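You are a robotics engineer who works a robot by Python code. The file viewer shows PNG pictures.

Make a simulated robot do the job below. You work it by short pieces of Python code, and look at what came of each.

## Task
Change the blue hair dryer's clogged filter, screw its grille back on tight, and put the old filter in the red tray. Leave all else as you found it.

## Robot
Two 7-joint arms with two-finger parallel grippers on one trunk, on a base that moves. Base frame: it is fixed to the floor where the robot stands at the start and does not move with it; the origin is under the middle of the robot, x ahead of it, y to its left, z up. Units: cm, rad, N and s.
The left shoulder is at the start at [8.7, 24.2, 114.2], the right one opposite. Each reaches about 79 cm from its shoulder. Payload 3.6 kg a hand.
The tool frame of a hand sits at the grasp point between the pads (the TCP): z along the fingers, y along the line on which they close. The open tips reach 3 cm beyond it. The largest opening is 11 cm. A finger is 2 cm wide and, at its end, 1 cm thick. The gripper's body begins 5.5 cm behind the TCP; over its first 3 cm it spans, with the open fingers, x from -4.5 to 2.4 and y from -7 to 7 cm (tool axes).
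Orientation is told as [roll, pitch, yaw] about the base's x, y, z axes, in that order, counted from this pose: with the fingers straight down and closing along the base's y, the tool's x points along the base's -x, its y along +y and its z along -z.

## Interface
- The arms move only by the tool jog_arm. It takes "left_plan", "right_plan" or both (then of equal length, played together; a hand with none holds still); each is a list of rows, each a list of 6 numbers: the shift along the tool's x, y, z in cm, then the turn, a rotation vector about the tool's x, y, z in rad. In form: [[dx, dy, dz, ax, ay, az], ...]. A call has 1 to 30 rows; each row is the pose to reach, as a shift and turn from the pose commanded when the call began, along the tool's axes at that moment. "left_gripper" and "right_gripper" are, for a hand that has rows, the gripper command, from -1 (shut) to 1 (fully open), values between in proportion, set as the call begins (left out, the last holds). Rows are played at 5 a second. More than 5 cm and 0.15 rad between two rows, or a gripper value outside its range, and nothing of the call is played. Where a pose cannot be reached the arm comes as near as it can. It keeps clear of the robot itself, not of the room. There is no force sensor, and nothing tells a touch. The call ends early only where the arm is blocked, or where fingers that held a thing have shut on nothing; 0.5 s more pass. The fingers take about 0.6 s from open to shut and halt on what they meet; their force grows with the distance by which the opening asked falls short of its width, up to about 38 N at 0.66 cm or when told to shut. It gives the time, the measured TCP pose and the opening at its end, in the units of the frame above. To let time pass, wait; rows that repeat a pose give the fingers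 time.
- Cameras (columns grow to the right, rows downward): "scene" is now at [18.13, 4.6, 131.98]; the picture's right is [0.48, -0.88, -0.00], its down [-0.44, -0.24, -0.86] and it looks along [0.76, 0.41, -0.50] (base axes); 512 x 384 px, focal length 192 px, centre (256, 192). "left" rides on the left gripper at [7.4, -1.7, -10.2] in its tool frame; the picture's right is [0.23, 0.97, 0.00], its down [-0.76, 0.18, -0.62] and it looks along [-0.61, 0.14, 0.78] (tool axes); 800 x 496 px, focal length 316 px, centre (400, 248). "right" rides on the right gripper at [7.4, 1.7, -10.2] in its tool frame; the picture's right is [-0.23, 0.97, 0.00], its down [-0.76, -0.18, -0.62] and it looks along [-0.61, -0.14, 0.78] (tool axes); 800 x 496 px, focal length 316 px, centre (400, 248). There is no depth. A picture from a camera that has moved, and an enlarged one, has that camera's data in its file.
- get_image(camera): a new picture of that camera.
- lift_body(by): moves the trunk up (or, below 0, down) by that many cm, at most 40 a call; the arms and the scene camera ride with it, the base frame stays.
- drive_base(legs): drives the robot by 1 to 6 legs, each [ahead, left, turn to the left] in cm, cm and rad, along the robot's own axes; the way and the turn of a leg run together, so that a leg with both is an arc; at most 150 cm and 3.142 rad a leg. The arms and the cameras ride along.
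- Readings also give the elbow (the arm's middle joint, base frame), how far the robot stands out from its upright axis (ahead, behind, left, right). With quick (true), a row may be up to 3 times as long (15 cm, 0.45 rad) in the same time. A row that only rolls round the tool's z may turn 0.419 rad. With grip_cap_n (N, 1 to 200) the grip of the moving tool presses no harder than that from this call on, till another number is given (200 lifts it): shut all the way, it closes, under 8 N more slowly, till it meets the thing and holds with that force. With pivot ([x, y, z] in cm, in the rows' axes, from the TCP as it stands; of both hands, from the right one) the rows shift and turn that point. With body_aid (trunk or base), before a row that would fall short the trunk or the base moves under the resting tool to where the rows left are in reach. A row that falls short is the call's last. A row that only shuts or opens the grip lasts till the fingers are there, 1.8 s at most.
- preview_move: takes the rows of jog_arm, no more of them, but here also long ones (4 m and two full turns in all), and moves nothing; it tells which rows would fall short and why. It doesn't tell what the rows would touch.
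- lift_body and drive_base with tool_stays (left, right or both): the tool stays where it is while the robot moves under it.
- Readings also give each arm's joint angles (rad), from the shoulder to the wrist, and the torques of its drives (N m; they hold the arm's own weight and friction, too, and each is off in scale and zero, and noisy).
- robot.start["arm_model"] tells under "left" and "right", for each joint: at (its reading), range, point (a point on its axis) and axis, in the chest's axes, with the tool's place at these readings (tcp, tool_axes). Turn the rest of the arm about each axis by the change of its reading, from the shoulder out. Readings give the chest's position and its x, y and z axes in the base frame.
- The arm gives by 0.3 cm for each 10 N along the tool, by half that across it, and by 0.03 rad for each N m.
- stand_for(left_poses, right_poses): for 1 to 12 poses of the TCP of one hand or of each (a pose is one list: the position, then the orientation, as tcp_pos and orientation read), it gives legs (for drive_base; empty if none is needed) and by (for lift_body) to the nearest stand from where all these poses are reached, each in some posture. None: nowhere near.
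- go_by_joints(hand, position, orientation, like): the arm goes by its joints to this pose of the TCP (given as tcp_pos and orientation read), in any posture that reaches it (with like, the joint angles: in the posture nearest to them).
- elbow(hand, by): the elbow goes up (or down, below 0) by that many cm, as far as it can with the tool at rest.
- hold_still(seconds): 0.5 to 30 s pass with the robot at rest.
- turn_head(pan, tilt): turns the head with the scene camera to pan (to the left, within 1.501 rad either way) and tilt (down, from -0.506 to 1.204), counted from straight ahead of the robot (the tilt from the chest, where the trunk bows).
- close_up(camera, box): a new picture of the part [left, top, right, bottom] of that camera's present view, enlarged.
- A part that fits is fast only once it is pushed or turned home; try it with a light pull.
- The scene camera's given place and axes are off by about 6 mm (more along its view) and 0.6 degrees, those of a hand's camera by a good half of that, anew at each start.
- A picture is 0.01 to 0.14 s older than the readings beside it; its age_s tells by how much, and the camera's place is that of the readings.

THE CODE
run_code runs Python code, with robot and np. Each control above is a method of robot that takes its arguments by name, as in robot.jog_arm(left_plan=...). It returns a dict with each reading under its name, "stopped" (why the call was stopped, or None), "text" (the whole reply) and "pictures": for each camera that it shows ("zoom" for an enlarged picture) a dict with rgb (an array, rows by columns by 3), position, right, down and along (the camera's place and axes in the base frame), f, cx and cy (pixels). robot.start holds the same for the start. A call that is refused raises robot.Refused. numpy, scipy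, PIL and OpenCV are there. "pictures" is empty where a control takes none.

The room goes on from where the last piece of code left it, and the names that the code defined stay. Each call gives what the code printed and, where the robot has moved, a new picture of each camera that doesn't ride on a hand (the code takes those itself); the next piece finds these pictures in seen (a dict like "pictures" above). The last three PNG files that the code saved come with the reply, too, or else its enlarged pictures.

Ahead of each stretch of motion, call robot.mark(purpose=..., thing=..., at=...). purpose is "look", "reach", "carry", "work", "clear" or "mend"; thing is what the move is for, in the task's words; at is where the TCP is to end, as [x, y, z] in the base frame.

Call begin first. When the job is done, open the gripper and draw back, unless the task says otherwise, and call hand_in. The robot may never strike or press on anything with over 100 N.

Request:
begin()

```text
The code runs in /workdir/runs/start0.
time: 0.0
left_tcp_pos: [32.74, 44.21, 114.97]
left_orientation: [0.0, -0.001, 0.002]
left_grip_width: 10.99
left_joint angles: [0.55, 2.353, -0.234, 2.021, 2.859, -1.752, 0.705]
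left_joint torques: [2.61, 12.87, 4.18, -5.11, -0.02, 0.02, -0.03]
left_elbow: [3.95, 46.58, 135.35]
right_tcp_pos: [41.03, 0.15, 118.46]
right_orientation: [0.0, 0.0, -0.002]
right_grip_width: 10.98
right_joint angles: [2.421, 0.201, -1.62, 1.566, -1.604, 2.037, -2.445]
right_joint torques: [12.49, 3.5, 6.21, -4.21, -0.02, -0.16, -0.29]
right_elbow: [33.38, -27.64, 133.07]
trunk travel left (down, up): [-25.8, 50.5]
robot x, y, heading: [-0.35, -0.04, -0.004]
stands out: [47.0, 27.0, 53.9, 33.2]
chest position: [6.8, 0.06, 114.62]
chest axes: [[0.9822, 0.0, -0.1878], [0.0, 1.0, -0.0002], [0.1878, 0.0002, 0.9822]]
head pan, tilt: [0.501, 0.525]
at 0 s; pictures: scene
```

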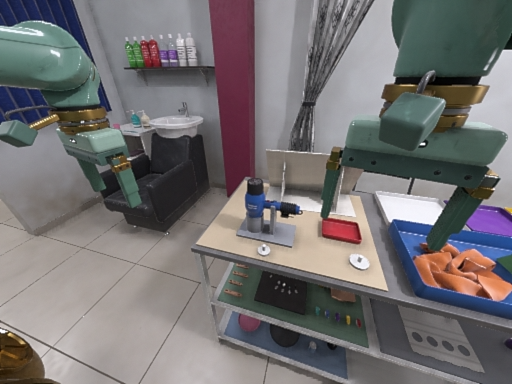

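```python
print(robot.start.keys())
print(robot.start['arm_model'])
p=robot.start['pictures']
for k,v in p.items(): print(k,{a:b for a,b in v.items() if a!='rgb'})
r=robot.close_up(camera='scene',box=[190,140,400,298])
r=robot.close_up(camera='scene',box=[225,170,315,260])
r=robot.close_up(camera='scene',box=[305,205,395,275])
print(r['text'])
```

```text
dict_keys(['stopped', 'text', 'time', 'left_tcp_pos', 'left_orientation', 'left_grip_width', 'left_joint angles', 'left_joint torques', 'left_elbow', 'right_tcp_pos', 'right_orientation', 'right_grip_width', 'right_joint angles', 'right_joint torques', 'right_elbow', 'trunk travel left (down, up)', 'robot x, y, heading', 'stands out', 'chest position', 'chest axes', 'head pan, tilt', 'pictures', 'arm_model'])
{'left': {'at': [0.5503, 2.35235, -0.23457, 2.02057, 2.85902, -1.75161, 0.70441], 'range': [[-1.15192, 2.96706], [-0.40143, 2.56563], [-2.56563, 2.56563], [0.03491, 2.51327], [-2.86234, 2.86234], [-2.86234, 2.86234], [-3.00197, 3.00197]], 'point': [[1.94, 17.35, 0.02], [1.94, 24.15, 0.02], [-1.51, 30.79, 5.64], [-6.89, 46.77, 19.83], [2.37, 47.36, 22.52], [21.65, 44.2, 23.91], [22.68, 44.2, 18.51]], 'axis': [[0.0, -1.0, -0.0002], [0.8521, -0.0001, 0.5233], [0.3687, -0.7097, -0.6004], [0.1632, 0.6852, -0.7098], [-0.9844, 0.1611, -0.0707], [-0.644, -0.6607, 0.3857], [-0.1878, -0.0005, 0.9822]], 'slides': [False, False, False, False, False, False, False], 'tcp': [25.22, 44.21, 5.25], 'tool_axes': [[-0.9822, -0.0011, -0.1878], [-0.0011, 1.0, 0.0003], [0.1878, 0.0005, -0.9822]]}, 'right': {'at': [2.42077, 0.20019, -1.61914, 1.56504, -1.60431, 2.03697, -2.44538], 'range': [[-1.15192, 2.96706], [-0.40143, 2.56563], [-2.56563, 2.56563], [0.03491, 2.51327], [-2.86234, 2.86234], [-2.86234, 2.86234], [-3.00197, 3.00197]], 'point':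 [[1.94, -17.39, 0.02], [1.94, -24.19, 0.01], [8.0, -26.05, 6.91], [22.6, -27.55, 23.34], [26.06, -19.13, 26.6], [29.41, 0.01, 28.99], [30.45, 0.02, 23.59]], 'axis': [[0.0, -1.0, -0.0002], [0.7515, 0.0001, -0.6597], [0.6465, -0.199, 0.7365], [-0.7443, 0.0472, 0.6662], [0.171, 0.9777, 0.1218], [-0.4515, 0.6647, -0.5952], [0.188, 0.0007, -0.9822]], 'slides': [False, False, False, False, False, False, False], 'tcp': [32.98, 0.03, 10.33], 'tool_axes': [[-0.9822, 0.0, -0.188], [-0.0002, 1.0, 0.0007], [0.188, 0.0007, -0.9822]]}}
scene {'position': array([ 18.13,   4.6 , 131.98]), 'right': array([ 4.798e-01, -8.774e-01, -1.000e-04]), 'down': array([-0.4409, -0.2411, -0.8646]), 'along': array([ 0.7585,  0.4148, -0.5025]), 'f': 191.9, 'cx': 256.0, 'cy': 192.0, 'age_s': 0.024}
right {'position': array([ 33.74,   1.75, 128.44]), 'right': array([ 2.257e-01,  9.742e-01, -2.000e-04]), 'down': array([ 0.762 , -0.1765,  0.6232]), 'along': array([ 0.6071, -0.1407, -0.7821]), 'f': 315.9, 'cx': 400.0, 'cy': 248.0, 'age_s': 0.026}
left {'position': array([ 24.98,  42.45, 124.98]), 'right': array([-0.2284,  0.9736,  0.0013]), 'down': array([0.7616, 0.1779, 0.6232]), 'along': array([ 0.6066,  0.1434, -0.7821]), 'f': 315.9, 'cx': 400.0, 'cy': 248.0, 'age_s': 0.043}
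5.49 times; it has an f, cx and cy of its own
at 0 s; pictures: 002_zoom.png, 003_zoom.png, 004_zoom.png
```

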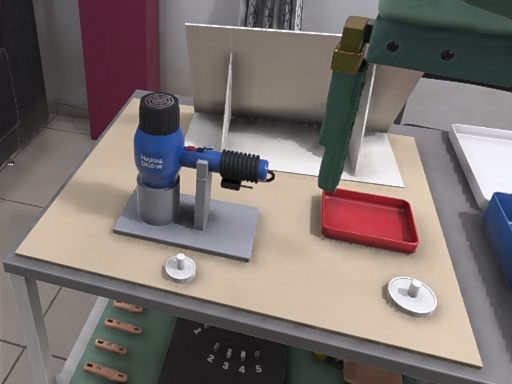

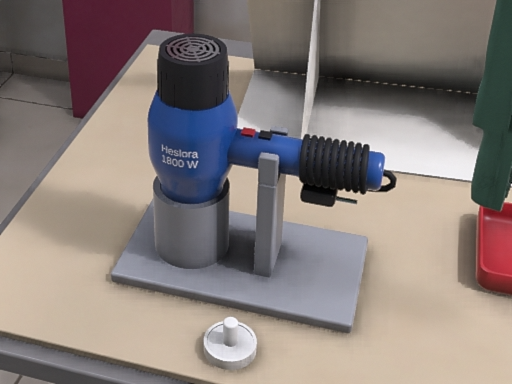

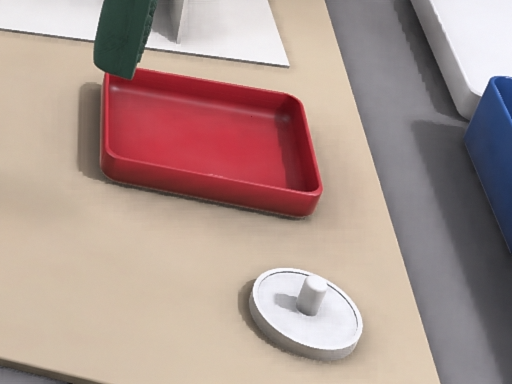

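```python
from PIL import Image
import os
P={}
def snap(cam,name=None,show=True):
    r=robot.get_image(camera=cam)
    p=r['pictures'][cam]
    if name: P[name]=p
    if show: Image.fromarray(p['rgb']).save(f'{name or cam}.png')
    return p
snap('scene','s0',False);snap('left','l0');snap('right','r0')
print(os.listdir('.'))
```

```text
['now.json', '.link', '.new', '.mark', '.shown', 'l0.png', 'printed.txt', 'pics', 'r0.png']
at 0 s; pictures: l0.png, r0.png
```

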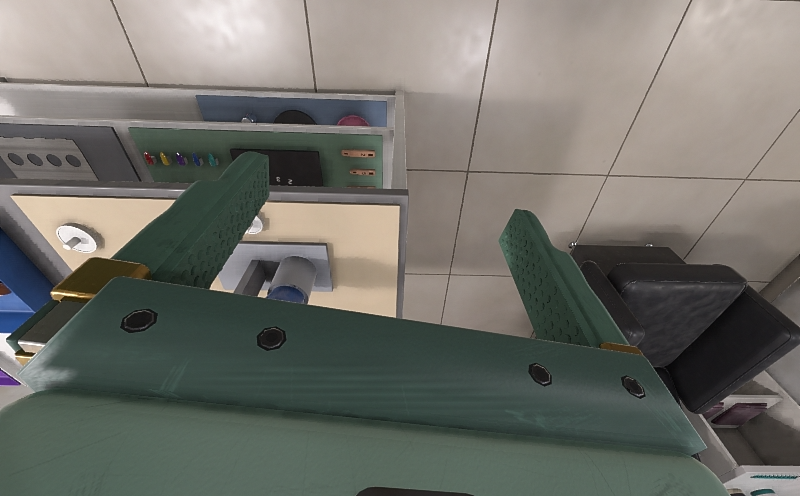

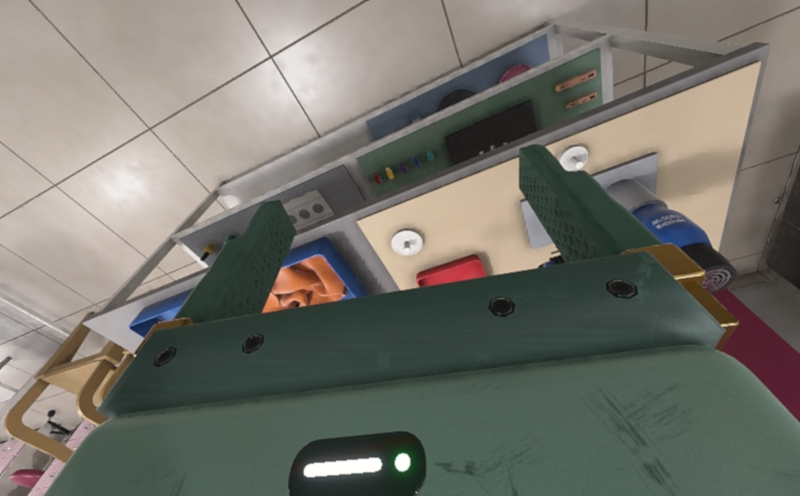

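```python
def zoom(cam,box,name):
    r=robot.close_up(camera=cam,box=[float(b) for b in box])
    p=r['pictures']['zoom'];P[name]=p
    Image.fromarray(p['rgb']).save(f'{name}.png')
    return p
def ray(p,u,v):
    if isinstance(p,str): p=P[p]
    d=np.array(p['along'])+np.array(p['right'])*(u-p['cx'])/p['f']+np.array(p['down'])*(v-p['cy'])/p['f']
    return np.array(p['position'],float),d/np.linalg.norm(d)
def onz(p,u,v,z):
    o,d=ray(p,u,v);return o+d*(z-o[2])/d[2]
def tri(*obs):
    A=np.zeros((3,3));b=np.zeros(3);rs=[ray(*o) for o in obs]
    for o,d in rs:
        M=np.eye(3)-np.outer(d,d);A+=M;b+=M@o
    x=np.linalg.solve(A,b)
    return x.round(2),[round(float(np.linalg.norm(np.cross(x-o,d))),2) for o,d in rs]
def proj(p,X):
    if isinstance(p,str): p=P[p]
    d=np.array(X,float)-p['position'];z=d@p['along']
    return np.stack([p['cx']+p['f']*(d@p['right'])/z,p['cy']+p['f']*(d@p['down'])/z],-1)
zoom('right',[380,120,620,300],'rz1');zoom('right',[600,140,800,310],'rz2');zoom('left',[30,170,350,330],'lz1')
for n in ['rz1','rz2','lz1']: print(P[n]['rgb'].shape,P[n]['f'],P[n]['cx'],P[n]['cy'])
```

```text
(496, 800, 3) 870.3 124.4 352.7
(496, 800, 3) 921.5 -367.1 315.1
(496, 800, 3) 789.6 925.0 243.0
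at 0 s; pictures: rz1.png, rz2.png, lz1.png
```

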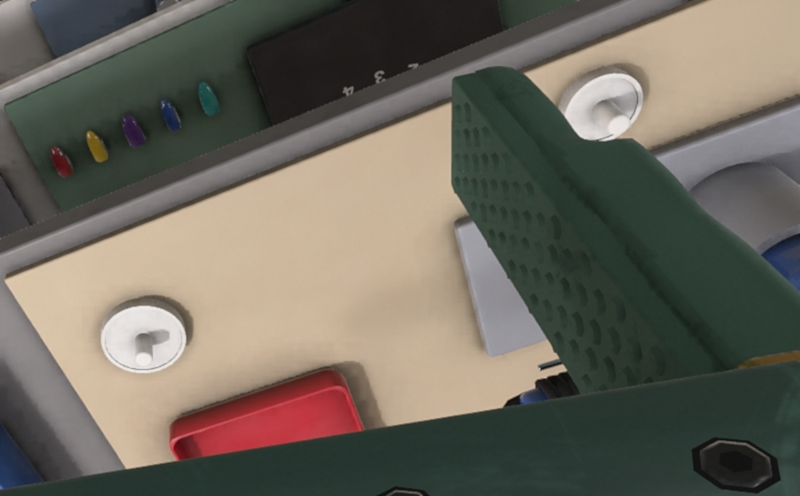

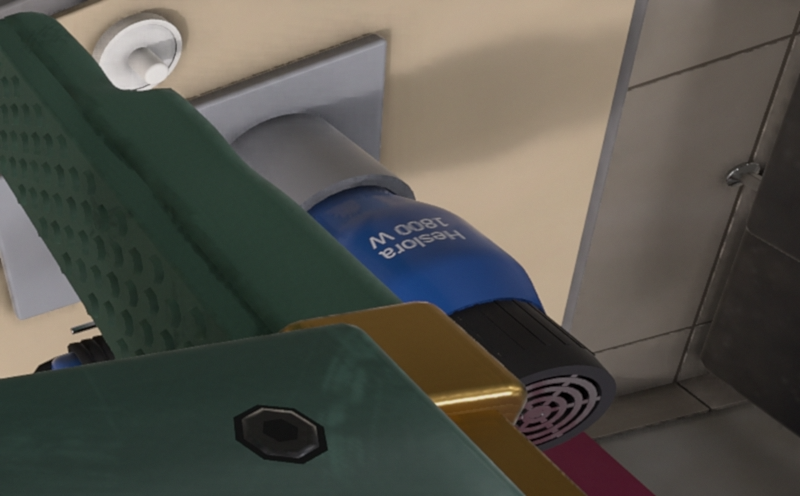

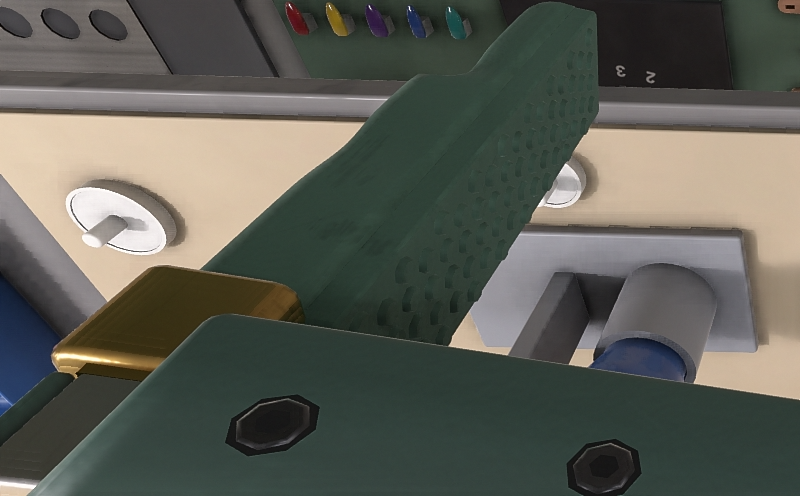

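```python
zoom('scene',[225,170,315,260],'sz1');zoom('scene',[305,205,395,275],'sz2')
print('big knob top',tri(('sz2',316,283),('rz1',143,357),('lz1',92,240)))
print('small knob top',tri(('sz1',231,322),('rz1',620,124),('rz2',156,74)))
print('stand near-left corner',tri(('sz1',113,274),('rz2',385,39),('lz1',740,235)))
print('stand near-right corner',tri(('sz1',352,324),('rz1',456,224)))
print('grille centre',tri(('sz1',191,48),('rz2',538,415)))
print('mat near right',tri(('s0',387.5,290),('rz1',5,278),('l0',11,196)))
print('mat near left',tri(('s0',196,244),('r0',760,62),('l0',399,207)))
zoom('scene',[240,174,270,200],'sz3')
```

```text
big knob top (array([69.95, -4.64, 83.6 ]), [1.03, 0.86, 0.39])
small knob top (array([57.75, 22.66, 86.43]), [0.91, 0.43, 0.48])
stand near-left corner (array([62.25, 37.4 , 80.56]), [1.05, 0.72, 0.43])
stand near-right corner (array([61.61, 14.72, 86.92]), [0.77, 0.77])
grille centre (array([ 68.17,  32.13, 102.16]), [0.74, 0.74])
mat near right (array([ 63.63, -12.47,  80.69]), [1.08, 0.9, 0.5])
mat near left (array([52.13, 48.52, 79.27]), [0.86, 0.76, 0.24])
at 0 s; pictures: sz1.png, sz2.png, sz3.png
```

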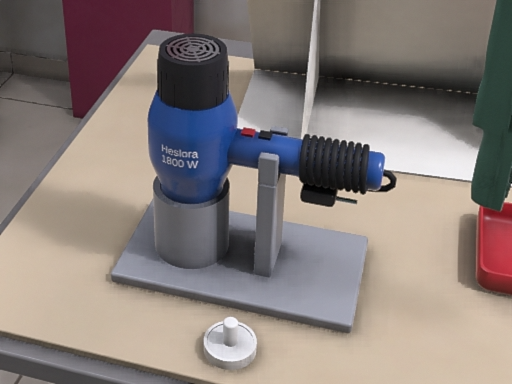

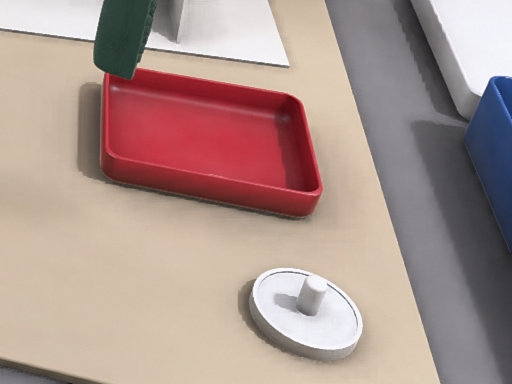

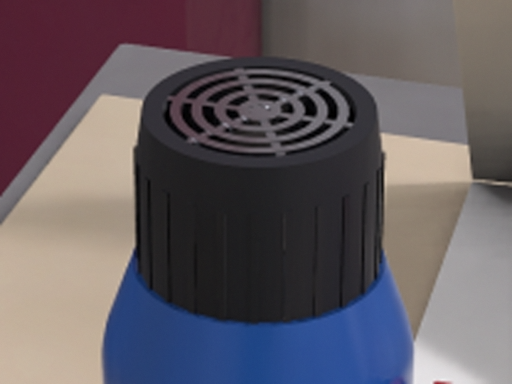

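```python
for z in (80,):
    print('small filter disc top', onz('sz1',230,341,z+1), np.linalg.norm(onz('sz1',204,342,z+1)-onz('sz1',257,342,z+1)))
    print('big filter', onz('sz2',306,309,z+1), np.linalg.norm(onz('rz1',101,340,z+1)-onz('rz1',187,338,z+1)))
    print('tray', [onz('sz2',u,v,z+2.5).round(1) for u,v in [(104,68),(299,94),(323,196),(101,156)]])
    print('stand', [onz('sz1',u,v,z+1).round(1) for u,v in [(113,274),(352,324),(367,237)]])
    print('stand L', [onz('lz1',u,v,z+1).round(1) for u,v in [(740,235),(756,351),(484,346)]])
    print('cup front bottom',onz('sz1',192,266,z+1),onz('lz1',672,264,z+1))
    print('table', [onz('s0',u,v,z).round(1) for u,v in [(191,247),(246,178),(400,300),(511,322)]])
for z in (100,101,102,103,104): print(z,onz('sz3',260,110,z).round(2), np.linalg.norm(onz('sz3',141,112,z)-onz('sz3',379,112,z)))
zoom('scene',[255,140,375,230],'sz4')
print(robot.stand_for(left_poses=[[68,32,100,0,0,0],[68,32,110,0,0,0]],right_poses=[[68,32,99,0,0,0],[68,32,110,0,0,0],[82,3,84,0,0,0],[61,25,83,0,0,0]]))
```

```text
small filter disc top [61.21454778 25.02925782 81.        ] 4.316550078263517
big filter [71.74716461 -4.39593661 81.        ] 5.9197761506434885
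tray [array([87.6, 11. , 82.5]), array([91.3, -2.3, 82.5]), array([80.6, -4.5, 82.5]), array([77.6,  9.1, 82.5])]
stand [array([63.2, 37.8, 81. ]), array([67.8, 16.9, 81. ]), array([79.1, 19.4, 81. ])]
stand L [array([61.4, 37.6, 81. ]), array([72.9, 39.9, 81. ]), array([77.2, 18.8, 81. ])]
cup front bottom [67.55156016 32.07331623 81.        ] [65.17583336 33.04324981 81.        ]
table [array([50.7, 49.1, 80. ]), array([108.7,  61.2,  80. ]), array([ 63.9, -15.3,  80. ]), array([ 70.5, -39.1,  80. ])]
100 [ 73.02  34.92 100.  ] 5.894781210211094
101 [ 71.3   33.97 101.  ] 5.710454092943704
102 [ 69.59  33.03 102.  ] 5.5261269756763145
103 [ 67.87  32.08 103.  ] 5.341799858408918
104 [ 66.15  31.13 104.  ] 5.157472741141534
{'stopped': None, 'text': 'legs: [[30.0, 7.5, 0.0], [0.0, 0.0, 0.524]]\nby: 10.0', 'legs': [[30.0, 7.5, 0.0], [0.0, 0.0, 0.524]], 'by': 10.0, 'pictures': {}}
at 0 s; pictures: scene, sz4.png
```

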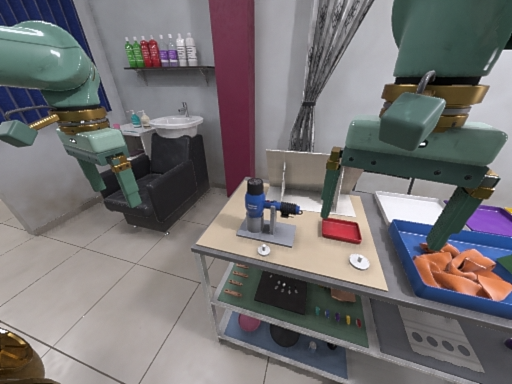

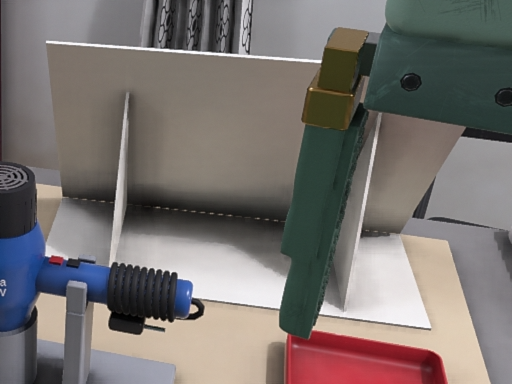

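```python
from scipy.spatial.transform import Rotation as Rot
from scipy.optimize import least_squares
AM=robot.start['arm_model']
R0=np.diag([-1.,1,-1])
def ori2R(o): return Rot.from_euler('xyz',o).as_matrix()@R0
def R2ori(R): return Rot.from_matrix(R@R0.T).as_euler('xyz')
def fk_chest(h,q):
    m=AM[h];R=np.eye(3);t=np.zeros(3);pts=[]
    for i in range(7):
        a=np.array(m['axis'][i]);a=a/np.linalg.norm(a);p=np.array(m['point'][i])
        pts.append(R@p+t)
        Ri=Rot.from_rotvec(a*(q[i]-m['at'][i])).as_matrix()
        t=R@(p-Ri@p)+t;R=R@Ri
    return R@np.array(m['tcp'])+t,R@np.array(m['tool_axes']).T,np.array(pts)
def fk(h,q,cp,cR):
    p,R,pts=fk_chest(h,q);return cp+cR@p,cR@R,cp+pts@cR.T
S=robot.start
def chest(S): return np.array(S['chest position']),np.array(S['chest axes']).T
for h in ('left','right'):
    p,R,pts=fk(h,S[h+'_joint angles'],*chest(S));print(p,R2ori(R),pts[3])
def ik(h,pos,R,q0,cp,cR,w=0.3):
    rg=np.array(AM[h]['range'])
    def f(q):
        p,Rr,_=fk(h,q,cp,cR)
        return np.r_[p-pos,30*Rot.from_matrix(Rr@R.T).as_rotvec(),w*(q-q0)]
    s=least_squares(f,np.clip(q0,rg[:,0]+.02,rg[:,1]-.02),bounds=(rg[:,0]+.01,rg[:,1]-.01))
    return s.x,np.linalg.norm(s.fun[:6])
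np.set_printoptions(precision=2,suppress=True,linewidth=160)
def chest_at(x,y,th,dz):
    cp,cR=chest(robot.start);Rz=Rot.from_euler('z',th).as_matrix()
    return Rz@cp+[x,y,dz],Rz@cR
for st in [(20,16,0.2,0),(20,16,0.2,10),(24,12,0.35,10),(22,20,0.2,10),(22,20,0.2,5)]:
    cp,cR=chest_at(*st);print(st)
    for h,pos,yaw in [('left',[68.5,32.5,101],0.2),('left',[60,48,110],0.2),('right',[68.5,32.5,101],0.5),('right',[68.5,32.5,110],0.5),('right',[83,3,86],0.2),('right',[61,25,84],0.5)]:
        q,e=ik(h,np.array(pos),ori2R([0,0,yaw]),np.array(S[h+'_joint angles']),cp,cR)
        print('  ',h,pos,q,round(e,2),fk(h,q,cp,cR)[2][3])
```

```text
[ 32.54824391  44.26275544 115.04041526] [0.00130281 0.00044311 0.00101528] [  3.75780456  46.8188461  135.39806117]
[4.11328475e+01 5.34196482e-02 1.18553938e+02] [-0.00019223  0.00011359 -0.00071136] [ 33.37595755 -27.51068694 133.30779219]
(20, 16, 0.2, 0)
   left [68.5, 32.5, 101] [-1.14  2.56  1.45  1.83  2.28 -1.72  1.76] 5.88 [ 47.13  61.34 120.5 ]
   left [60, 48, 110] [-0.29  2.56  0.59  1.9   2.77 -1.44  1.13] 0.01 [ 34.86  59.94 137.  ]
   right [68.5, 32.5, 101] [ 2.05 -0.05 -1.8   1.23 -1.75  1.74 -2.75] 0.0 [ 61.71   4.47 122.57]
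   right [68.5, 32.5, 110] [ 2.22 -0.08 -1.77  1.11 -1.68  1.92 -2.92] 0.01 [ 59.63   4.98 127.38]
   right [83, 3, 86] [ 1.8   0.61 -1.96  1.3  -1.85  1.46 -2.9 ] 0.0 [ 63.06 -15.81 114.31]
   right [61, 25, 84] [ 1.75  0.16 -1.92  1.75 -2.06  1.45 -2.26] 0.0 [ 64.39  -1.97 112.96]
(20, 16, 0.2, 10)
   left [68.5, 32.5, 101] [-1.14  2.56  1.18  1.88  2.06 -1.36  1.63] 7.18 [ 47.17  61.51 129.75]
   left [60, 48, 110] [-0.48  2.56  0.53  2.01  2.47 -1.14  1.15] 0.01 [ 38.7   60.84 143.82]
   right [68.5, 32.5, 101] [ 1.86 -0.07 -1.87  1.24 -1.83  1.57 -2.64] 0.0 [ 62.64   4.93 126.61]
   right [68.5, 32.5, 110] [ 2.03 -0.05 -1.81  1.24 -1.75  1.72 -2.73] 0.0 [ 61.87   4.48 132.  ]
   right [83, 3, 86] [ 1.58  0.52 -1.95  1.11 -1.86  1.28 -2.89] 0.01 [ 63.15 -13.4  118.24]
   right [61, 25, 84] [ 1.54  0.11 -2.01  1.57 -2.18  1.32 -2.25] 0.01 [ 63.15  -0.66 116.22]
(24, 12, 0.35, 10)
   left [68.5, 32.5, 101] [-1.14  2.56  1.2   1.96  2.04 -1.34  1.55] 8.49 [ 44.07  61.05 129.79]
   left [60, 48, 110] [-0.55  2.56  0.64  1.98  2.45 -1.2   1.09] 0.01 [ 37.14  59.39 142.63]
   right [68.5, 32.5, 101] [ 1.87  0.04 -1.86  1.43 -1.88  1.56 -2.4 ] 0.0 [ 69.25   4.4  126.93]
   right [68.5, 32.5, 110] [ 2.04  0.05 -1.79  1.43 -1.78  1.71 -2.5 ] 0.0 [ 68.47   3.75 132.42]
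   right [83, 3, 86] [ 1.62  0.77 -2.    1.5  -1.98  1.22 -2.55] 0.01 [ 69.69 -18.03 119.78]
   right [61, 25, 84] [ 1.51  0.16 -2.    1.7  -2.28  1.37 -2.02] 0.01 [ 69.46   0.28 115.48]
(22, 20, 0.2, 10)
   left [68.5, 32.5, 101] [-1.14  2.56  1.21  1.98  2.03 -1.34  1.73] 9.05 [ 49.18  65.49 129.81]
   left [60, 48, 110] [-0.51  2.56  0.65  2.11  2.41 -1.17  1.35] 0.01 [ 41.3   64.71 143.48]
   right [68.5, 32.5, 101] [ 1.88  0.08 -1.86  1.5  -1.88  1.55 -2.52] 0.0 [ 65.83   4.6  127.27]
   right [68.5, 32.5, 110] [ 2.05  0.09 -1.79  1.49 -1.78  1.69 -2.61] 0.0 [ 64.93   4.01 132.7 ]
   right [83, 3, 86] [ 1.61  0.66 -1.98  1.28 -1.89  1.24 -2.85] 0.0 [ 63.95 -13.6  119.13]
   right [61, 25, 84] [ 1.53  0.23 -2.03  1.76 -2.28  1.33 -2.16] 0.01 [ 65.55  -0.39 116.13]
(22, 20, 0.2, 5)
   left [68.5, 32.5, 101] [-1.14  2.56  1.34  1.96  2.14 -1.5   1.78] 8.14 [ 49.17  65.4  125.18]
   left [60, 48, 110] [-0.39  2.56  0.67  2.07  2.59 -1.29  1.3 ] 0.01 [ 38.99  64.2  140.59]
   right [68.5, 32.5, 101] [ 1.98  0.09 -1.82  1.51 -1.82  1.63 -2.56] 0.0 [ 65.46   4.21 125.34]
   right [68.5, 32.5, 110] [ 2.14  0.09 -1.76  1.45 -1.73  1.78 -2.69] 0.0 [ 63.98   3.95 130.54]
   right [83, 3, 86] [ 1.72  0.71 -1.99  1.38 -1.89  1.33 -2.86] 0.0 [ 63.77 -14.91 117.13]
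   right [61, 25, 84] [ 1.64  0.25 -1.98  1.86 -2.22  1.4  -2.16] 0.01 [ 66.29  -1.03 114.52]
at 0 s; pictures: none, as the robot has not moved
```

```python
def show(r,hands=('left','right')):
    global S
    S=r
    print('t',r['time'],'stopped',r['stopped'],'base',r.get('robot x, y, heading'))
    for h in hands:
        print(h,r[h+'_tcp_pos'],r[h+'_orientation'],'w',r[h+'_grip_width'],'\n   q',r[h+'_joint angles'],'\n   tq',r[h+'_joint torques'])
robot.mark(purpose='reach',thing="the blue hair dryer",at=[62.5,26.3,118.5])
r=robot.drive_base(legs=[[24.0,15.8,0.204]])
r=robot.turn_head(pan=0.08,tilt=0.85)
show(r);print(r['text'])
snap('scene','s1',False);snap('left','l1');snap('right','r1')
```

```text
t 5.1 stopped None base [22.34, 17.82, 0.206]
left [45.19, 67.91, 114.74] [-0.001, 0.0, 0.204] w 10.99 
   q [0.55, 2.353, -0.234, 2.021, 2.859, -1.751, 0.705] 
   tq [2.45, 12.96, 4.22, -5.34, -0.03, 0.02, -0.02]
right [62.57, 26.4, 118.4] [0.001, 0.001, 0.204] w 10.98 
   q [2.421, 0.201, -1.62, 1.566, -1.604, 2.037, -2.445] 
   tq [12.11, 3.09, 6.26, -3.98, -0.01, -0.13, -0.23]
time: 5.1
left_tcp_pos: [45.19, 67.91, 114.74]
left_orientation: [-0.001, 0.0, 0.204]
left_grip_width: 10.99
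left_joint angles: [0.55, 2.353, -0.234, 2.021, 2.859, -1.751, 0.705]
left_joint torques: [2.45, 12.96, 4.22, -5.34, -0.03, 0.02, -0.02]
left_elbow: [16.55, 64.58, 135.38]
right_tcp_pos: [62.57, 26.4, 118.4]
right_orientation: [0.001, 0.001, 0.204]
right_grip_width: 10.98
right_joint angles: [2.421, 0.201, -1.62, 1.566, -1.604, 2.037, -2.445]
right_joint torques: [12.11, 3.09, 6.26, -3.98, -0.01, -0.13, -0.23]
right_elbow: [60.24, -2.21, 133.34]
trunk travel left (down, up): [-25.8, 50.5]
robot x, y, heading: [22.34, 17.82, 0.206]
stands out: [47.1, 31.1, 53.9, 33.2]
chest position: [28.98, 19.36, 114.46]
chest axes: [[0.9619, 0.1987, -0.1878], [-0.2024, 0.9793, -0.0002], [0.1839, 0.0382, 0.9822]]
head pan, tilt: [0.082, 0.848]
at 5 s; pictures: scene, l1.png, r1.png
```

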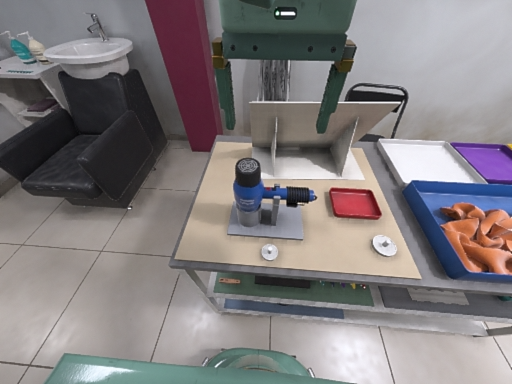

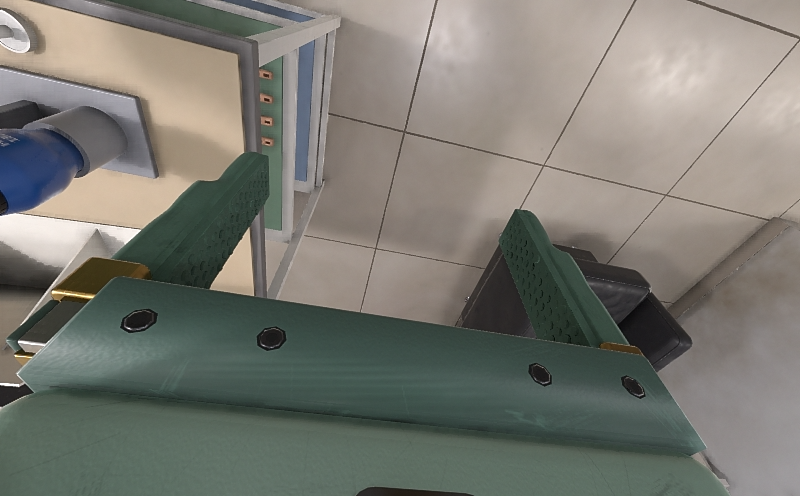

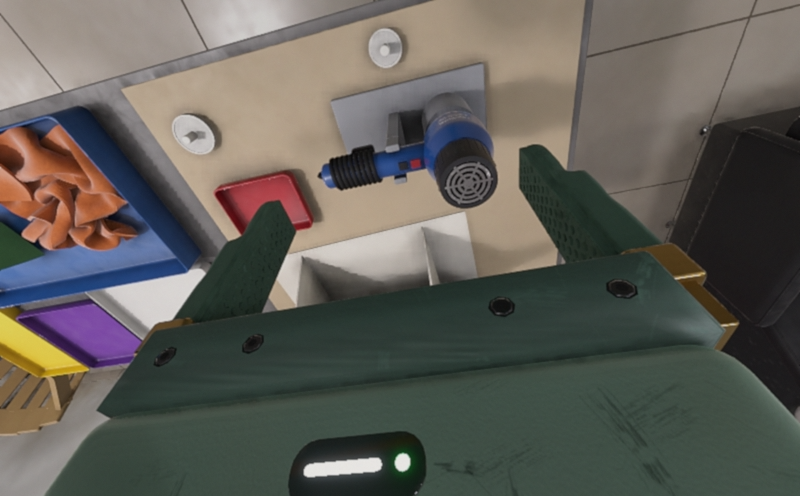

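```python
zoom('right',[390,130,550,225],'r1a');zoom('right',[310,15,520,145],'r1b');zoom('scene',[215,150,335,270],'s1a')
```

```text
at 5 s; pictures: r1a.png, r1b.png, s1a.png
```

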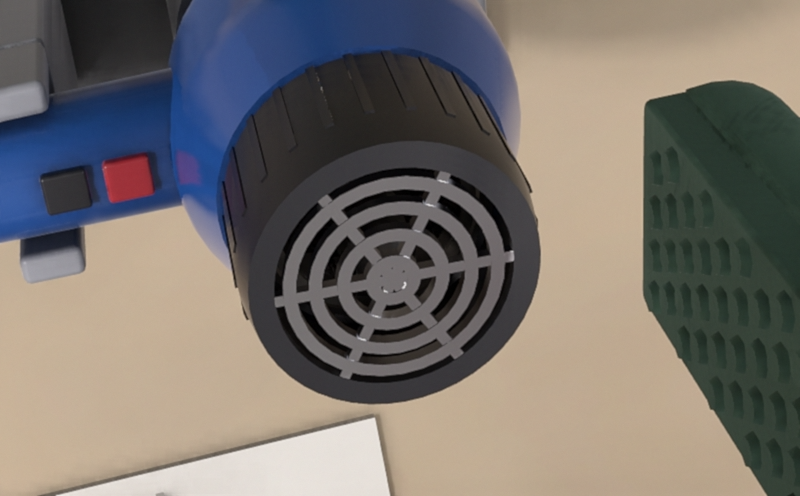

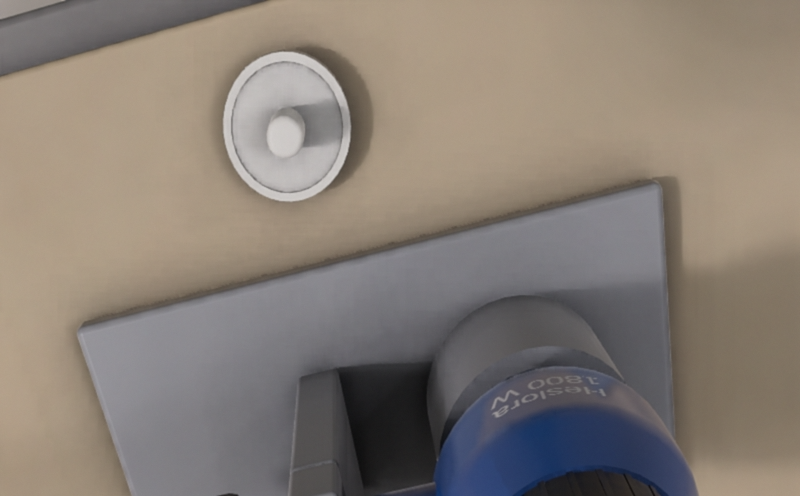

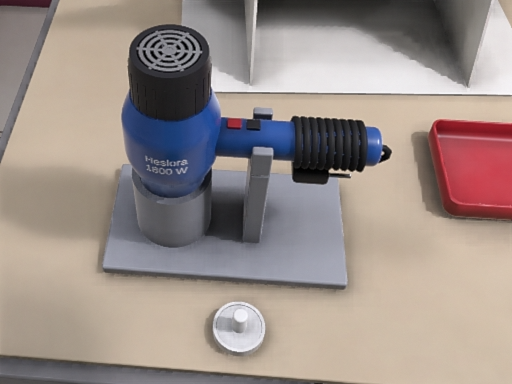

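```python
zoom('scene',[220,150,280,195],'s1b');zoom('scene',[240,228,300,273],'s1c');zoom('left',[0,0,300,220],'l1a')
```

```text
at 5 s; pictures: s1b.png, s1c.png, l1a.png
```

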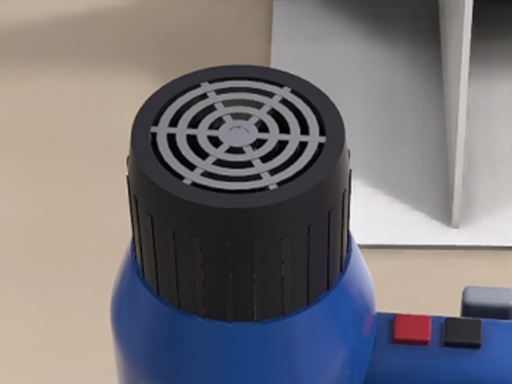

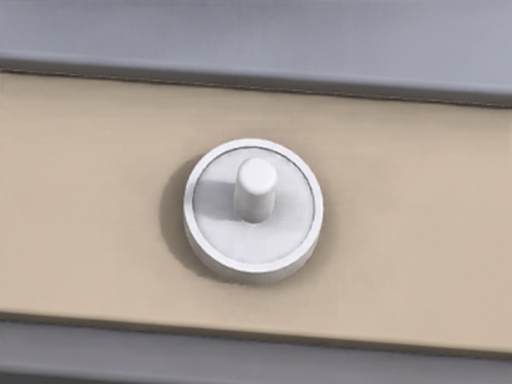

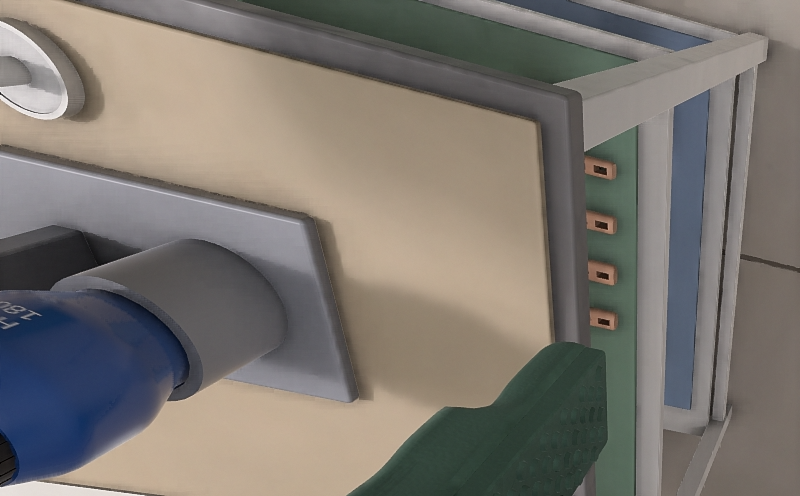

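```python
OBS={
'grille':[('sz3',260,110),('rz2',538,415),('r1a',394,277),('s1b',238,133)],
'sknob':[('sz1',231,322),('rz1',620,124),('rz2',156,74),('r1b',284,136),('s1c',258,175)],
'bknob':[('sz2',316,283),('rz1',143,357),('lz1',92,240),('r1',188,139)],
'stNL':[('sz1',113,274),('rz2',385,39),('lz1',740,235),('r1b',659,185),('s1a',104,268),('l1a',308,219)],
'stNR':[('sz1',352,324),('rz1',456,224),('r1b',80,332),('s1a',346,285)],
'stFL':[('lz1',756,351),('l1a',352,401),('s1a',122,166)],
'matNR':[('s0',387.5,290),('rz1',5,278),('l0',11,196),('r1',122,90),('s1',421,277.5)],
'matNL':[('s0',196,244),('r0',760,62),('l0',399,207),('l1a',537,124),('s1',175,258)],
'red':[('sz1',248,131),('r1a',128,180),('s1b',412,327)],
'scrC':[('r1a',375,418),('s1',252.5,176)],
}
del OBS['scrC']
CAL={c:np.zeros(6) for c in 'slr'}
def cal(n,C=None):
    p=P[n];c=(C or CAL)[n[0]]
    Rm=np.array([p['right'],p['down'],p['along']]).T
    R2=Rm@Rot.from_rotvec(c[3:]).as_matrix()
    q=dict(p);q['position']=np.array(p['position'])+Rm@c[:3];q['right'],q['down'],q['along']=R2.T
    return q
def ba(OBS,fixed={}):
    names=list(OBS)
    X0=np.array([tri(*OBS[n])[0] if n not in fixed else fixed[n] for n in names])
    def f(x):
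        C={c:x[6*i:6*i+6] for i,c in enumerate('slr')};X=x[18:].reshape(-1,3);res=[]
        for c in 'slr':
            k=1 if c=='s' else .55
            res+=list(C[c][:3]/(np.array([.35,.35,.6])*k))+list(C[c][3:]/(.007*k))
        for n,Xi in zip(names,X):
            if n in fixed: res+=list((Xi-fixed[n])/.05)
            for im,u,v in OBS[n]:
                q=cal(im,C);sig=np.hypot(1.2,q['f']*.0015)
                res+=list((proj(q,Xi)-[u,v])/sig)
        return np.array(res)
    s=least_squares(f,np.r_[np.zeros(18),X0.ravel()])
    cov=np.linalg.inv(s.jac.T@s.jac);sd=np.sqrt(np.diag(cov))
    for i,c in enumerate('slr'): CAL[c]=s.x[6*i:6*i+6];print(c,CAL[c][:3],np.degrees(CAL[c][3:]))
    out={}
    for i,n in enumerate(names): out[n]=s.x[18+3*i:21+3*i];print(n,out[n],sd[18+3*i:21+3*i])
    print('rms',np.sqrt(np.mean(s.fun**2)),np.abs(s.fun).max())
    return out
X=ba(OBS)
g=X['grille']
print('dia',np.linalg.norm(onz(cal('s1b'),132,135,g[2])-onz(cal('s1b'),345,135,g[2])))
for u,v in [(250,290),(395,141),(540,255),(380,403)]: print(onz(cal('r1a'),u,v,g[2])-g,np.linalg.norm(onz(cal('r1a'),u,v,g[2])-g))
```

```text
s [-0.14  0.31 -1.17] [-0.66  0.04  0.38]
l [0.05 0.04 0.33] [ 0.05  0.16 -0.02]
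r [ 0.03  0.11 -0.24] [-0.19  0.21  0.07]
grille [ 69.29  33.01 101.04] [0.18 0.16 0.24]
sknob [60.34 24.7  82.05] [0.17 0.17 0.24]
bknob [70.98 -5.25 81.95] [0.25 0.22 0.26]
stNL [62.36 37.8  79.77] [0.17 0.17 0.22]
stNR [66.81 16.47 79.59] [0.2  0.19 0.27]
stFL [73.64 40.18 80.1 ] [0.25 0.18 0.29]
matNR [ 64.69 -13.59  78.6 ] [0.24 0.25 0.3 ]
matNL [52.01 48.91 78.7 ] [0.17 0.17 0.25]
red [70.38 28.21 93.77] [0.21 0.17 0.3 ]
rms 0.5560822740061061 1.9570918910040918
dia 5.58311028664953
[ 0.19 -2.75  0.  ] 2.758451663898989
[-2.77 -0.27  0.  ] 2.779099509469548
[-0.42  2.77  0.  ] 2.8009762235887443
[2.82 0.06 0.  ] 2.8229903410486603
at 5 s; pictures: none, as the robot has not moved
```

```python
from PIL import ImageDraw
def circ(c,r,n=72):
    t=np.linspace(0,2*np.pi,n);return np.c_[c[0]+r*np.cos(t),c[1]+r*np.sin(t),np.full(n,c[2])]
def overlay(n,curves,out=None,scale=1):
    im=Image.fromarray(P[n]['rgb']);im=im.resize((im.width*scale,im.height*scale),Image.LANCZOS);d=ImageDraw.Draw(im);q=cal(n)
    cols=['red','lime','yellow','cyan','magenta','orange']
    for i,c in enumerate(curves):
        d.line([tuple(x*scale) for x in proj(q,c)],fill=cols[i%6])
    im.save((out or n+'_o')+'.png')
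cs=[circ(g,2.79),circ(g-[0,0,4.2],2.85)]
overlay('s1b',cs);overlay('r1a',cs)
k=X['sknob'];overlay('s1c',[circ(k,.55),circ(k-[0,0,2.2],2.2),circ(k-[0,0,3.3],2.2)],scale=2)
cp,cR=chest(S)
for q0 in ([1.9,0.5,-1.9,1.7,1.2,-1.5,-2.0],[1.9,0.5,-1.9,1.7,-1.9,1.5,-2.0]):
  for yaw in (-2.0,-1.5,-1,-.5,0.2,1,2):
    q,e=ik('left',np.array([69.3,33,101]),ori2R([0,0,yaw]),np.array(q0),cp,cR,0.1)
    print(yaw,q,round(e,2),fk('left',q,cp,cR)[2][3])
```

```text
-2.0 [ 2.26  0.27 -2.03  1.65  2.48 -1.49 -0.58] 0.0 [ 51.82  54.76 127.69]
-1.5 [ 2.33  0.23 -2.13  1.65  2.53 -1.39 -0.16] 0.0 [ 51.28  53.54 129.56]
-1 [ 2.41  0.18 -2.24  1.65  2.61 -1.29  0.23] 0.0 [ 50.6   51.85 131.53]
-0.5 [ 2.25  0.29 -2.01  1.71 -1.57  1.46 -2.99] 1.44 [ 51.7   55.2  127.55]
0.2 [ 2.61 -0.04 -2.56  1.65 -0.73  1.05 -2.65] 0.0 [ 48.36  45.   135.97]
1 [ 1.5   0.25 -1.05  1.65  2.55 -2.77 -2.99] 0.0 [ 54.51  54.61 107.69]
2 [ 1.97  0.35 -1.66  1.65  2.36 -1.87 -2.6 ] 0.0 [ 53.43  57.19 120.23]
-2.0 [ 2.77 -0.14 -2.56  2.25 -1.93  0.26 -2.99] 15.42 [ 45.16  41.16 138.78]
-1.5 [ 2.68 -0.03 -2.56  2.17 -1.61  0.41 -2.99] 13.21 [ 46.83  44.98 137.44]
-1 [ 2.42  0.23 -2.2   1.98 -1.57  1.06 -2.99] 8.6 [ 49.93  53.13 131.81]
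-0.5 [ 2.25  0.29 -2.01  1.71 -1.57  1.47 -2.99] 1.44 [ 51.71  55.22 127.5 ]
0.2 [ 2.1   0.33 -1.83  1.65 -1.77  1.69 -2.4 ] 0.0 [ 52.78  56.48 123.69]
1 [ 2.07  0.33 -1.79  1.65 -1.81  1.73 -1.61] 0.0 [ 52.94  56.69 122.92]
2 [ 2.01  0.35 -1.71  1.65 -1.91  1.81 -0.63] 0.0 [ 53.24  57.04 121.33]
at 5 s; pictures: s1b_o.png, r1a_o.png, s1c_o.png
```

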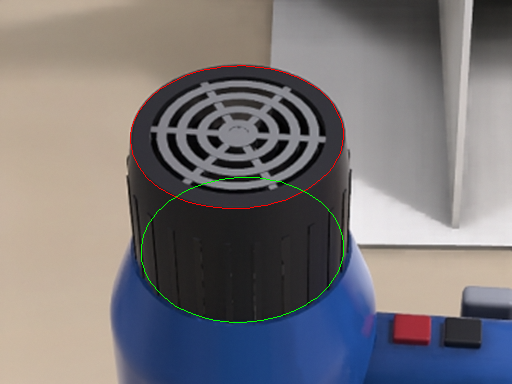

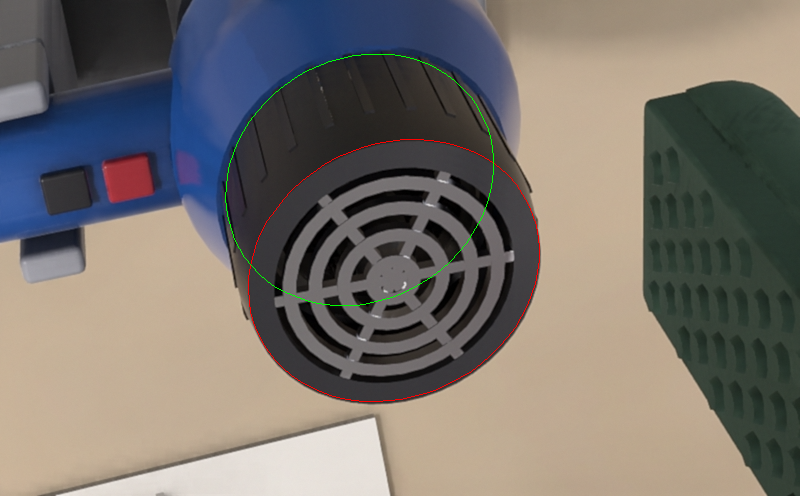

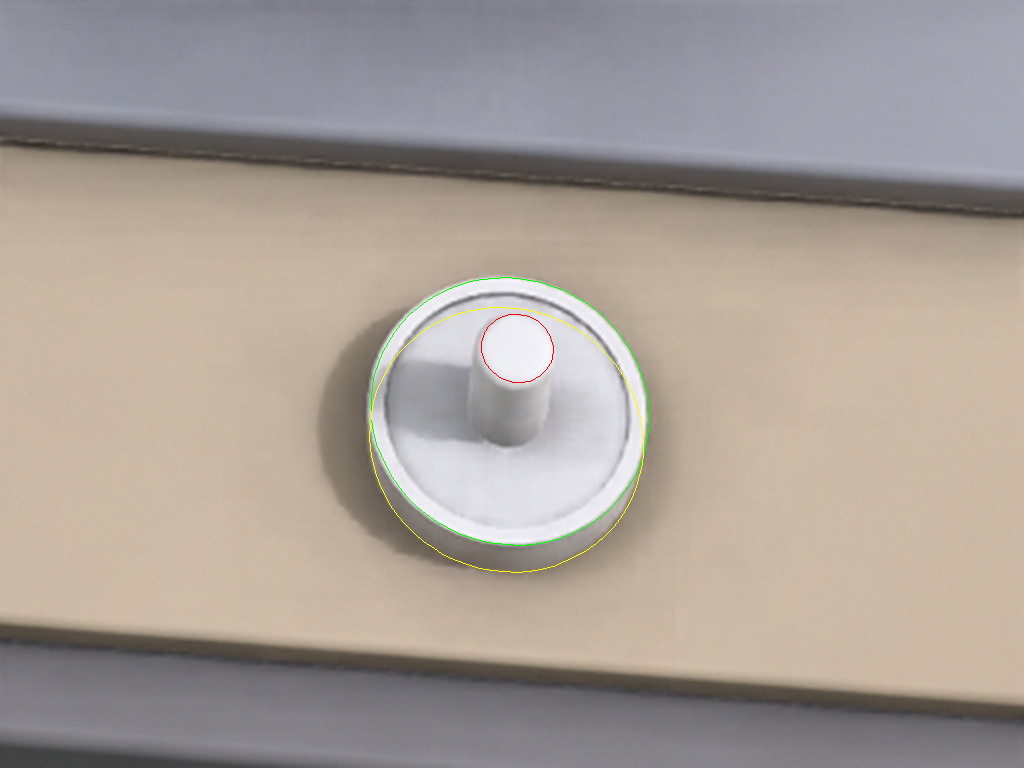

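```python
from scipy.interpolate import CubicSpline
CMD={}
def sync(h): CMD[h]=(np.array(S[h+'_tcp_pos'],float),ori2R(S[h+'_orientation']))
sync('left');sync('right')
def rows_from(h,poses):
    p0,Rc=CMD[h]
    return [list(map(float,np.r_[Rc.T@(p-p0),Rot.from_matrix(Rc.T@R).as_rotvec()])) for p,R in poses]
def path(h,wps,step=3.5,astep=0.12,n=None,blend=2):
    # wps: list of (pos,R); eased, corner-rounded path
    pts=[CMD[h]]+[(np.array(p,float),R) for p,R in wps]
    L=[max(np.linalg.norm(b[0]-a[0])/step,np.linalg.norm(Rot.from_matrix(a[1].T@b[1]).as_rotvec())/astep,1e-6) for a,b in zip(pts,pts[1:])]
    cum=np.r_[0,np.cumsum(L)];N=n or max(2,int(np.ceil(cum[-1]))+2)
    w=np.minimum(np.minimum(np.arange(1,N+1),np.arange(N,0,-1))/3,1);s=np.cumsum(w)/w.sum()*cum[-1]
    out=[]
    for x in s:
        i=min(np.searchsorted(cum,x-1e-9)-1,len(L)-1);i=max(i,0);t=(x-cum[i])/L[i];a,b=pts[i],pts[i+1]
        out.append((a[0]+t*(b[0]-a[0]),a[1]@Rot.from_rotvec(t*Rot.from_matrix(a[1].T@b[1]).as_rotvec()).as_matrix()))
    return out
def gcmd(w): return float(np.clip(w/5.5-1,-1,1))
def play(h,poses,grip=None,quiet=False,**kw):
    a={h+'_plan':rows_from(h,poses)}
    if grip is not None:a[h+'_gripper']=grip
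    r=robot.jog_arm(**a,**kw);CMD[h]=poses[-1]
    show(r,(h,))
    if r['stopped'] or 'short' in r['text']: print(r['text'])
    return r
def prev(h,poses): print(robot.preview_move(**{h+'_plan':rows_from(h,poses)})['text'])
Y=lambda yaw,pitch=0: ori2R([0,pitch,yaw])
prev('left',path('left',[([66,45,109],Y(-1.2))]))
prev('right',path('right',[([63,7,113],Y(0.8))]))
for q0 in ([2.1,0.33,-1.83,1.65,2.4,-1.7,-2.7],):
  for z in (108,101):
    q,e=ik('left',np.array([69.3,33,z]),Y(1.85),np.array(q0),cp,cR,0.1)
    print(q,round(e,2),fk('left',q,cp,cR)[2][3])
qa=np.array(S['left_joint angles']);qb,_=ik('left',np.array([69.3,33,108]),Y(1.85),np.array(q0),cp,cR,0.1)
for t in np.linspace(0,1,9):
    p,R,pts=fk('left',qa+t*(qb-qa),cp,cR);print(round(t,2),p,R[:,2],pts[3])
```

```text
every row is in reach
right hand would fall short: row 7, 8 (row 7: joint 7 at its end (1 is at the shoulder); short by 1.7 cm and 0.052 rad; another posture of the arm reaches the last pose; with body_aid the robot looks for a place from which the rows are in reach)
[ 2.21  0.32 -1.76  1.58  2.58 -1.86 -2.83] 0.0 [ 51.7   55.97 126.83]
[ 2.07  0.33 -1.79  1.65  2.39 -1.73 -2.84] 0.0 [ 52.94  56.69 122.93]
0.0 [ 45.26  67.85 114.88] [ 0.  0. -1.] [ 16.54  64.54 135.24]
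0.12 [ 45.9   69.56 111.26] [ 0.13 -0.21 -0.97] [ 14.84  69.24 127.92]
0.25 [ 49.04  68.6  107.31] [ 0.2  -0.4  -0.89] [ 16.78  72.64 120.65]
0.38 [ 53.99  64.94 104.48] [ 0.19 -0.55 -0.82] [ 21.95  74.46 114.97]
0.5 [ 59.38  59.01 103.46] [ 0.11 -0.62 -0.77] [ 29.26  74.49 112.01]
0.62 [ 63.88  51.7  104.01] [ 0.   -0.61 -0.79] [ 37.25  72.57 112.25]
0.75 [ 66.81  44.19 105.34] [-0.08 -0.5  -0.86] [ 44.39  68.71 115.45]
0.88 [ 68.35  37.67 106.7 ] [-0.09 -0.29 -0.95] [ 49.45  63.06 120.74]
1.0 [ 69.3  33.  108. ] [-0. -0. -1.] [ 51.7   55.97 126.83]
at 5 s; pictures: scene
```

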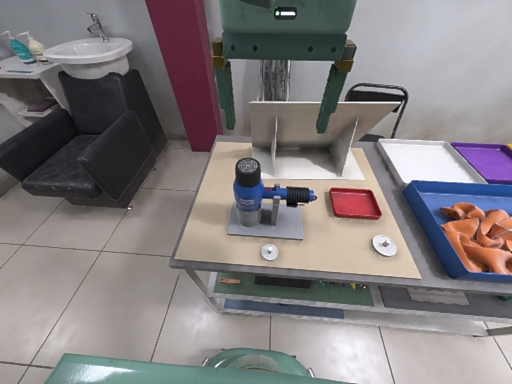

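```python
robot.mark(purpose='clear',thing="the hair dryer's grille",at=[63,8,114])
play('right',path('right',[([63,8,114],Y(0.2))]),grip=gcmd(3.2))
robot.mark(purpose='reach',thing="the hair dryer's grille",at=[69.3,33.0,100.5])
qb,_=ik('left',np.array([69.3,33,110]),Y(1.9),np.array([2.15,0.33,-1.8,1.6,2.5,-1.8,-2.75]),cp,cR,0.1);print(qb)
r=robot.go_by_joints(hand='left',position=[69.3,33.0,110.0],orientation=[0,0,1.9],like=[float(x) for x in qb])
show(r);sync('left')
snap('left','l2');zoom('scene',[170,90,330,250],'s2a')
```

```text
t 7.0 stopped None base [22.34, 17.82, 0.206]
right [62.96, 7.97, 114.09] [0.002, 0.001, 0.204] w 3.2 
   q [2.436, 0.812, -1.691, 2.091, -1.67, 2.049, -2.552] 
   tq [10.59, -2.55, 5.95, -3.99, -0.12, -0.08, -0.3]
[ 2.25  0.31 -1.75  1.55  2.64 -1.9  -2.79]
t 11.3 stopped None base [22.34, 17.82, 0.206]
left [69.44, 32.98, 109.94] [0.0, 0.004, 1.9] w 10.99 
   q [2.194, 0.319, -1.686, 1.55, 2.621, -1.957, -2.731] 
   tq [11.59, 1.86, 4.99, -2.98, -0.03, 0.05, -0.02]
right [62.99, 8.01, 114.06] [0.001, 0.001, 0.204] w 3.2 
   q [2.436, 0.81, -1.693, 2.089, -1.67, 2.047, -2.55] 
   tq [10.2, -1.67, 6.43, -3.76, 0.0, -0.11, -0.28]
at 11 s; pictures: scene, l2.png, s2a.png
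```

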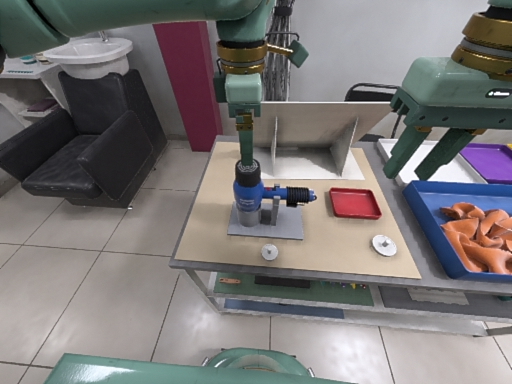

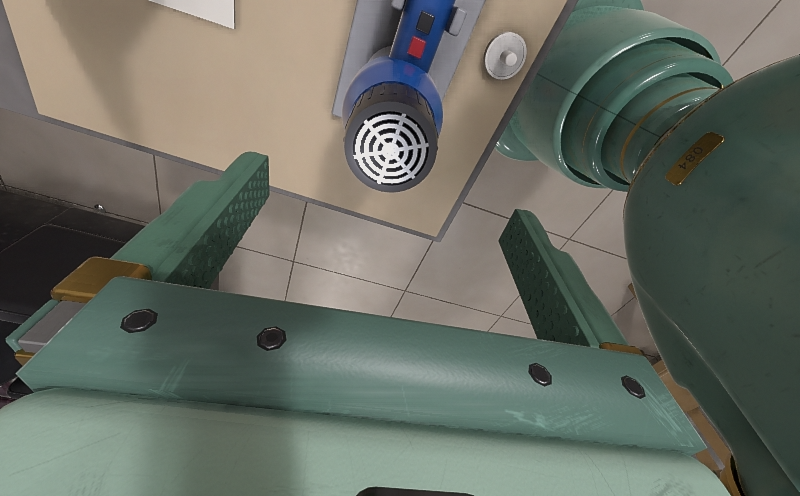

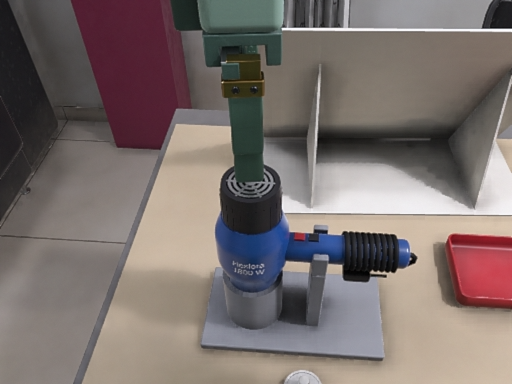

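```python
zoom('left',[310,95,470,195],'l2a');zoom('left',[380,0,540,100],'l2b')
print(proj(cal('l2a'),g),proj(cal('l2b'),X['sknob']),proj(cal('l2b'),X['red']))
def toolpts(h,pts,S_=None):
    S_=S_ or S
    return np.array(S_[h+'_tcp_pos'])+np.array(pts,float)@ori2R(S_[h+'_orientation']).T
def fingers(h):
    w=S[h+'_grip_width']/2
    return [toolpts(h,[[1,s*w,-2],[1,s*w,3],[-1,s*w,3],[-1,s*w,-2]]) for s in (1,-1)]
overlay('l2',fingers('left')+[circ(g,2.79)],scale=2)
```

```text
[434.37 287.03] [662.51 304.03] [202.74 242.24]
at 11 s; pictures: l2a.png, l2b.png, l2_o.png
```

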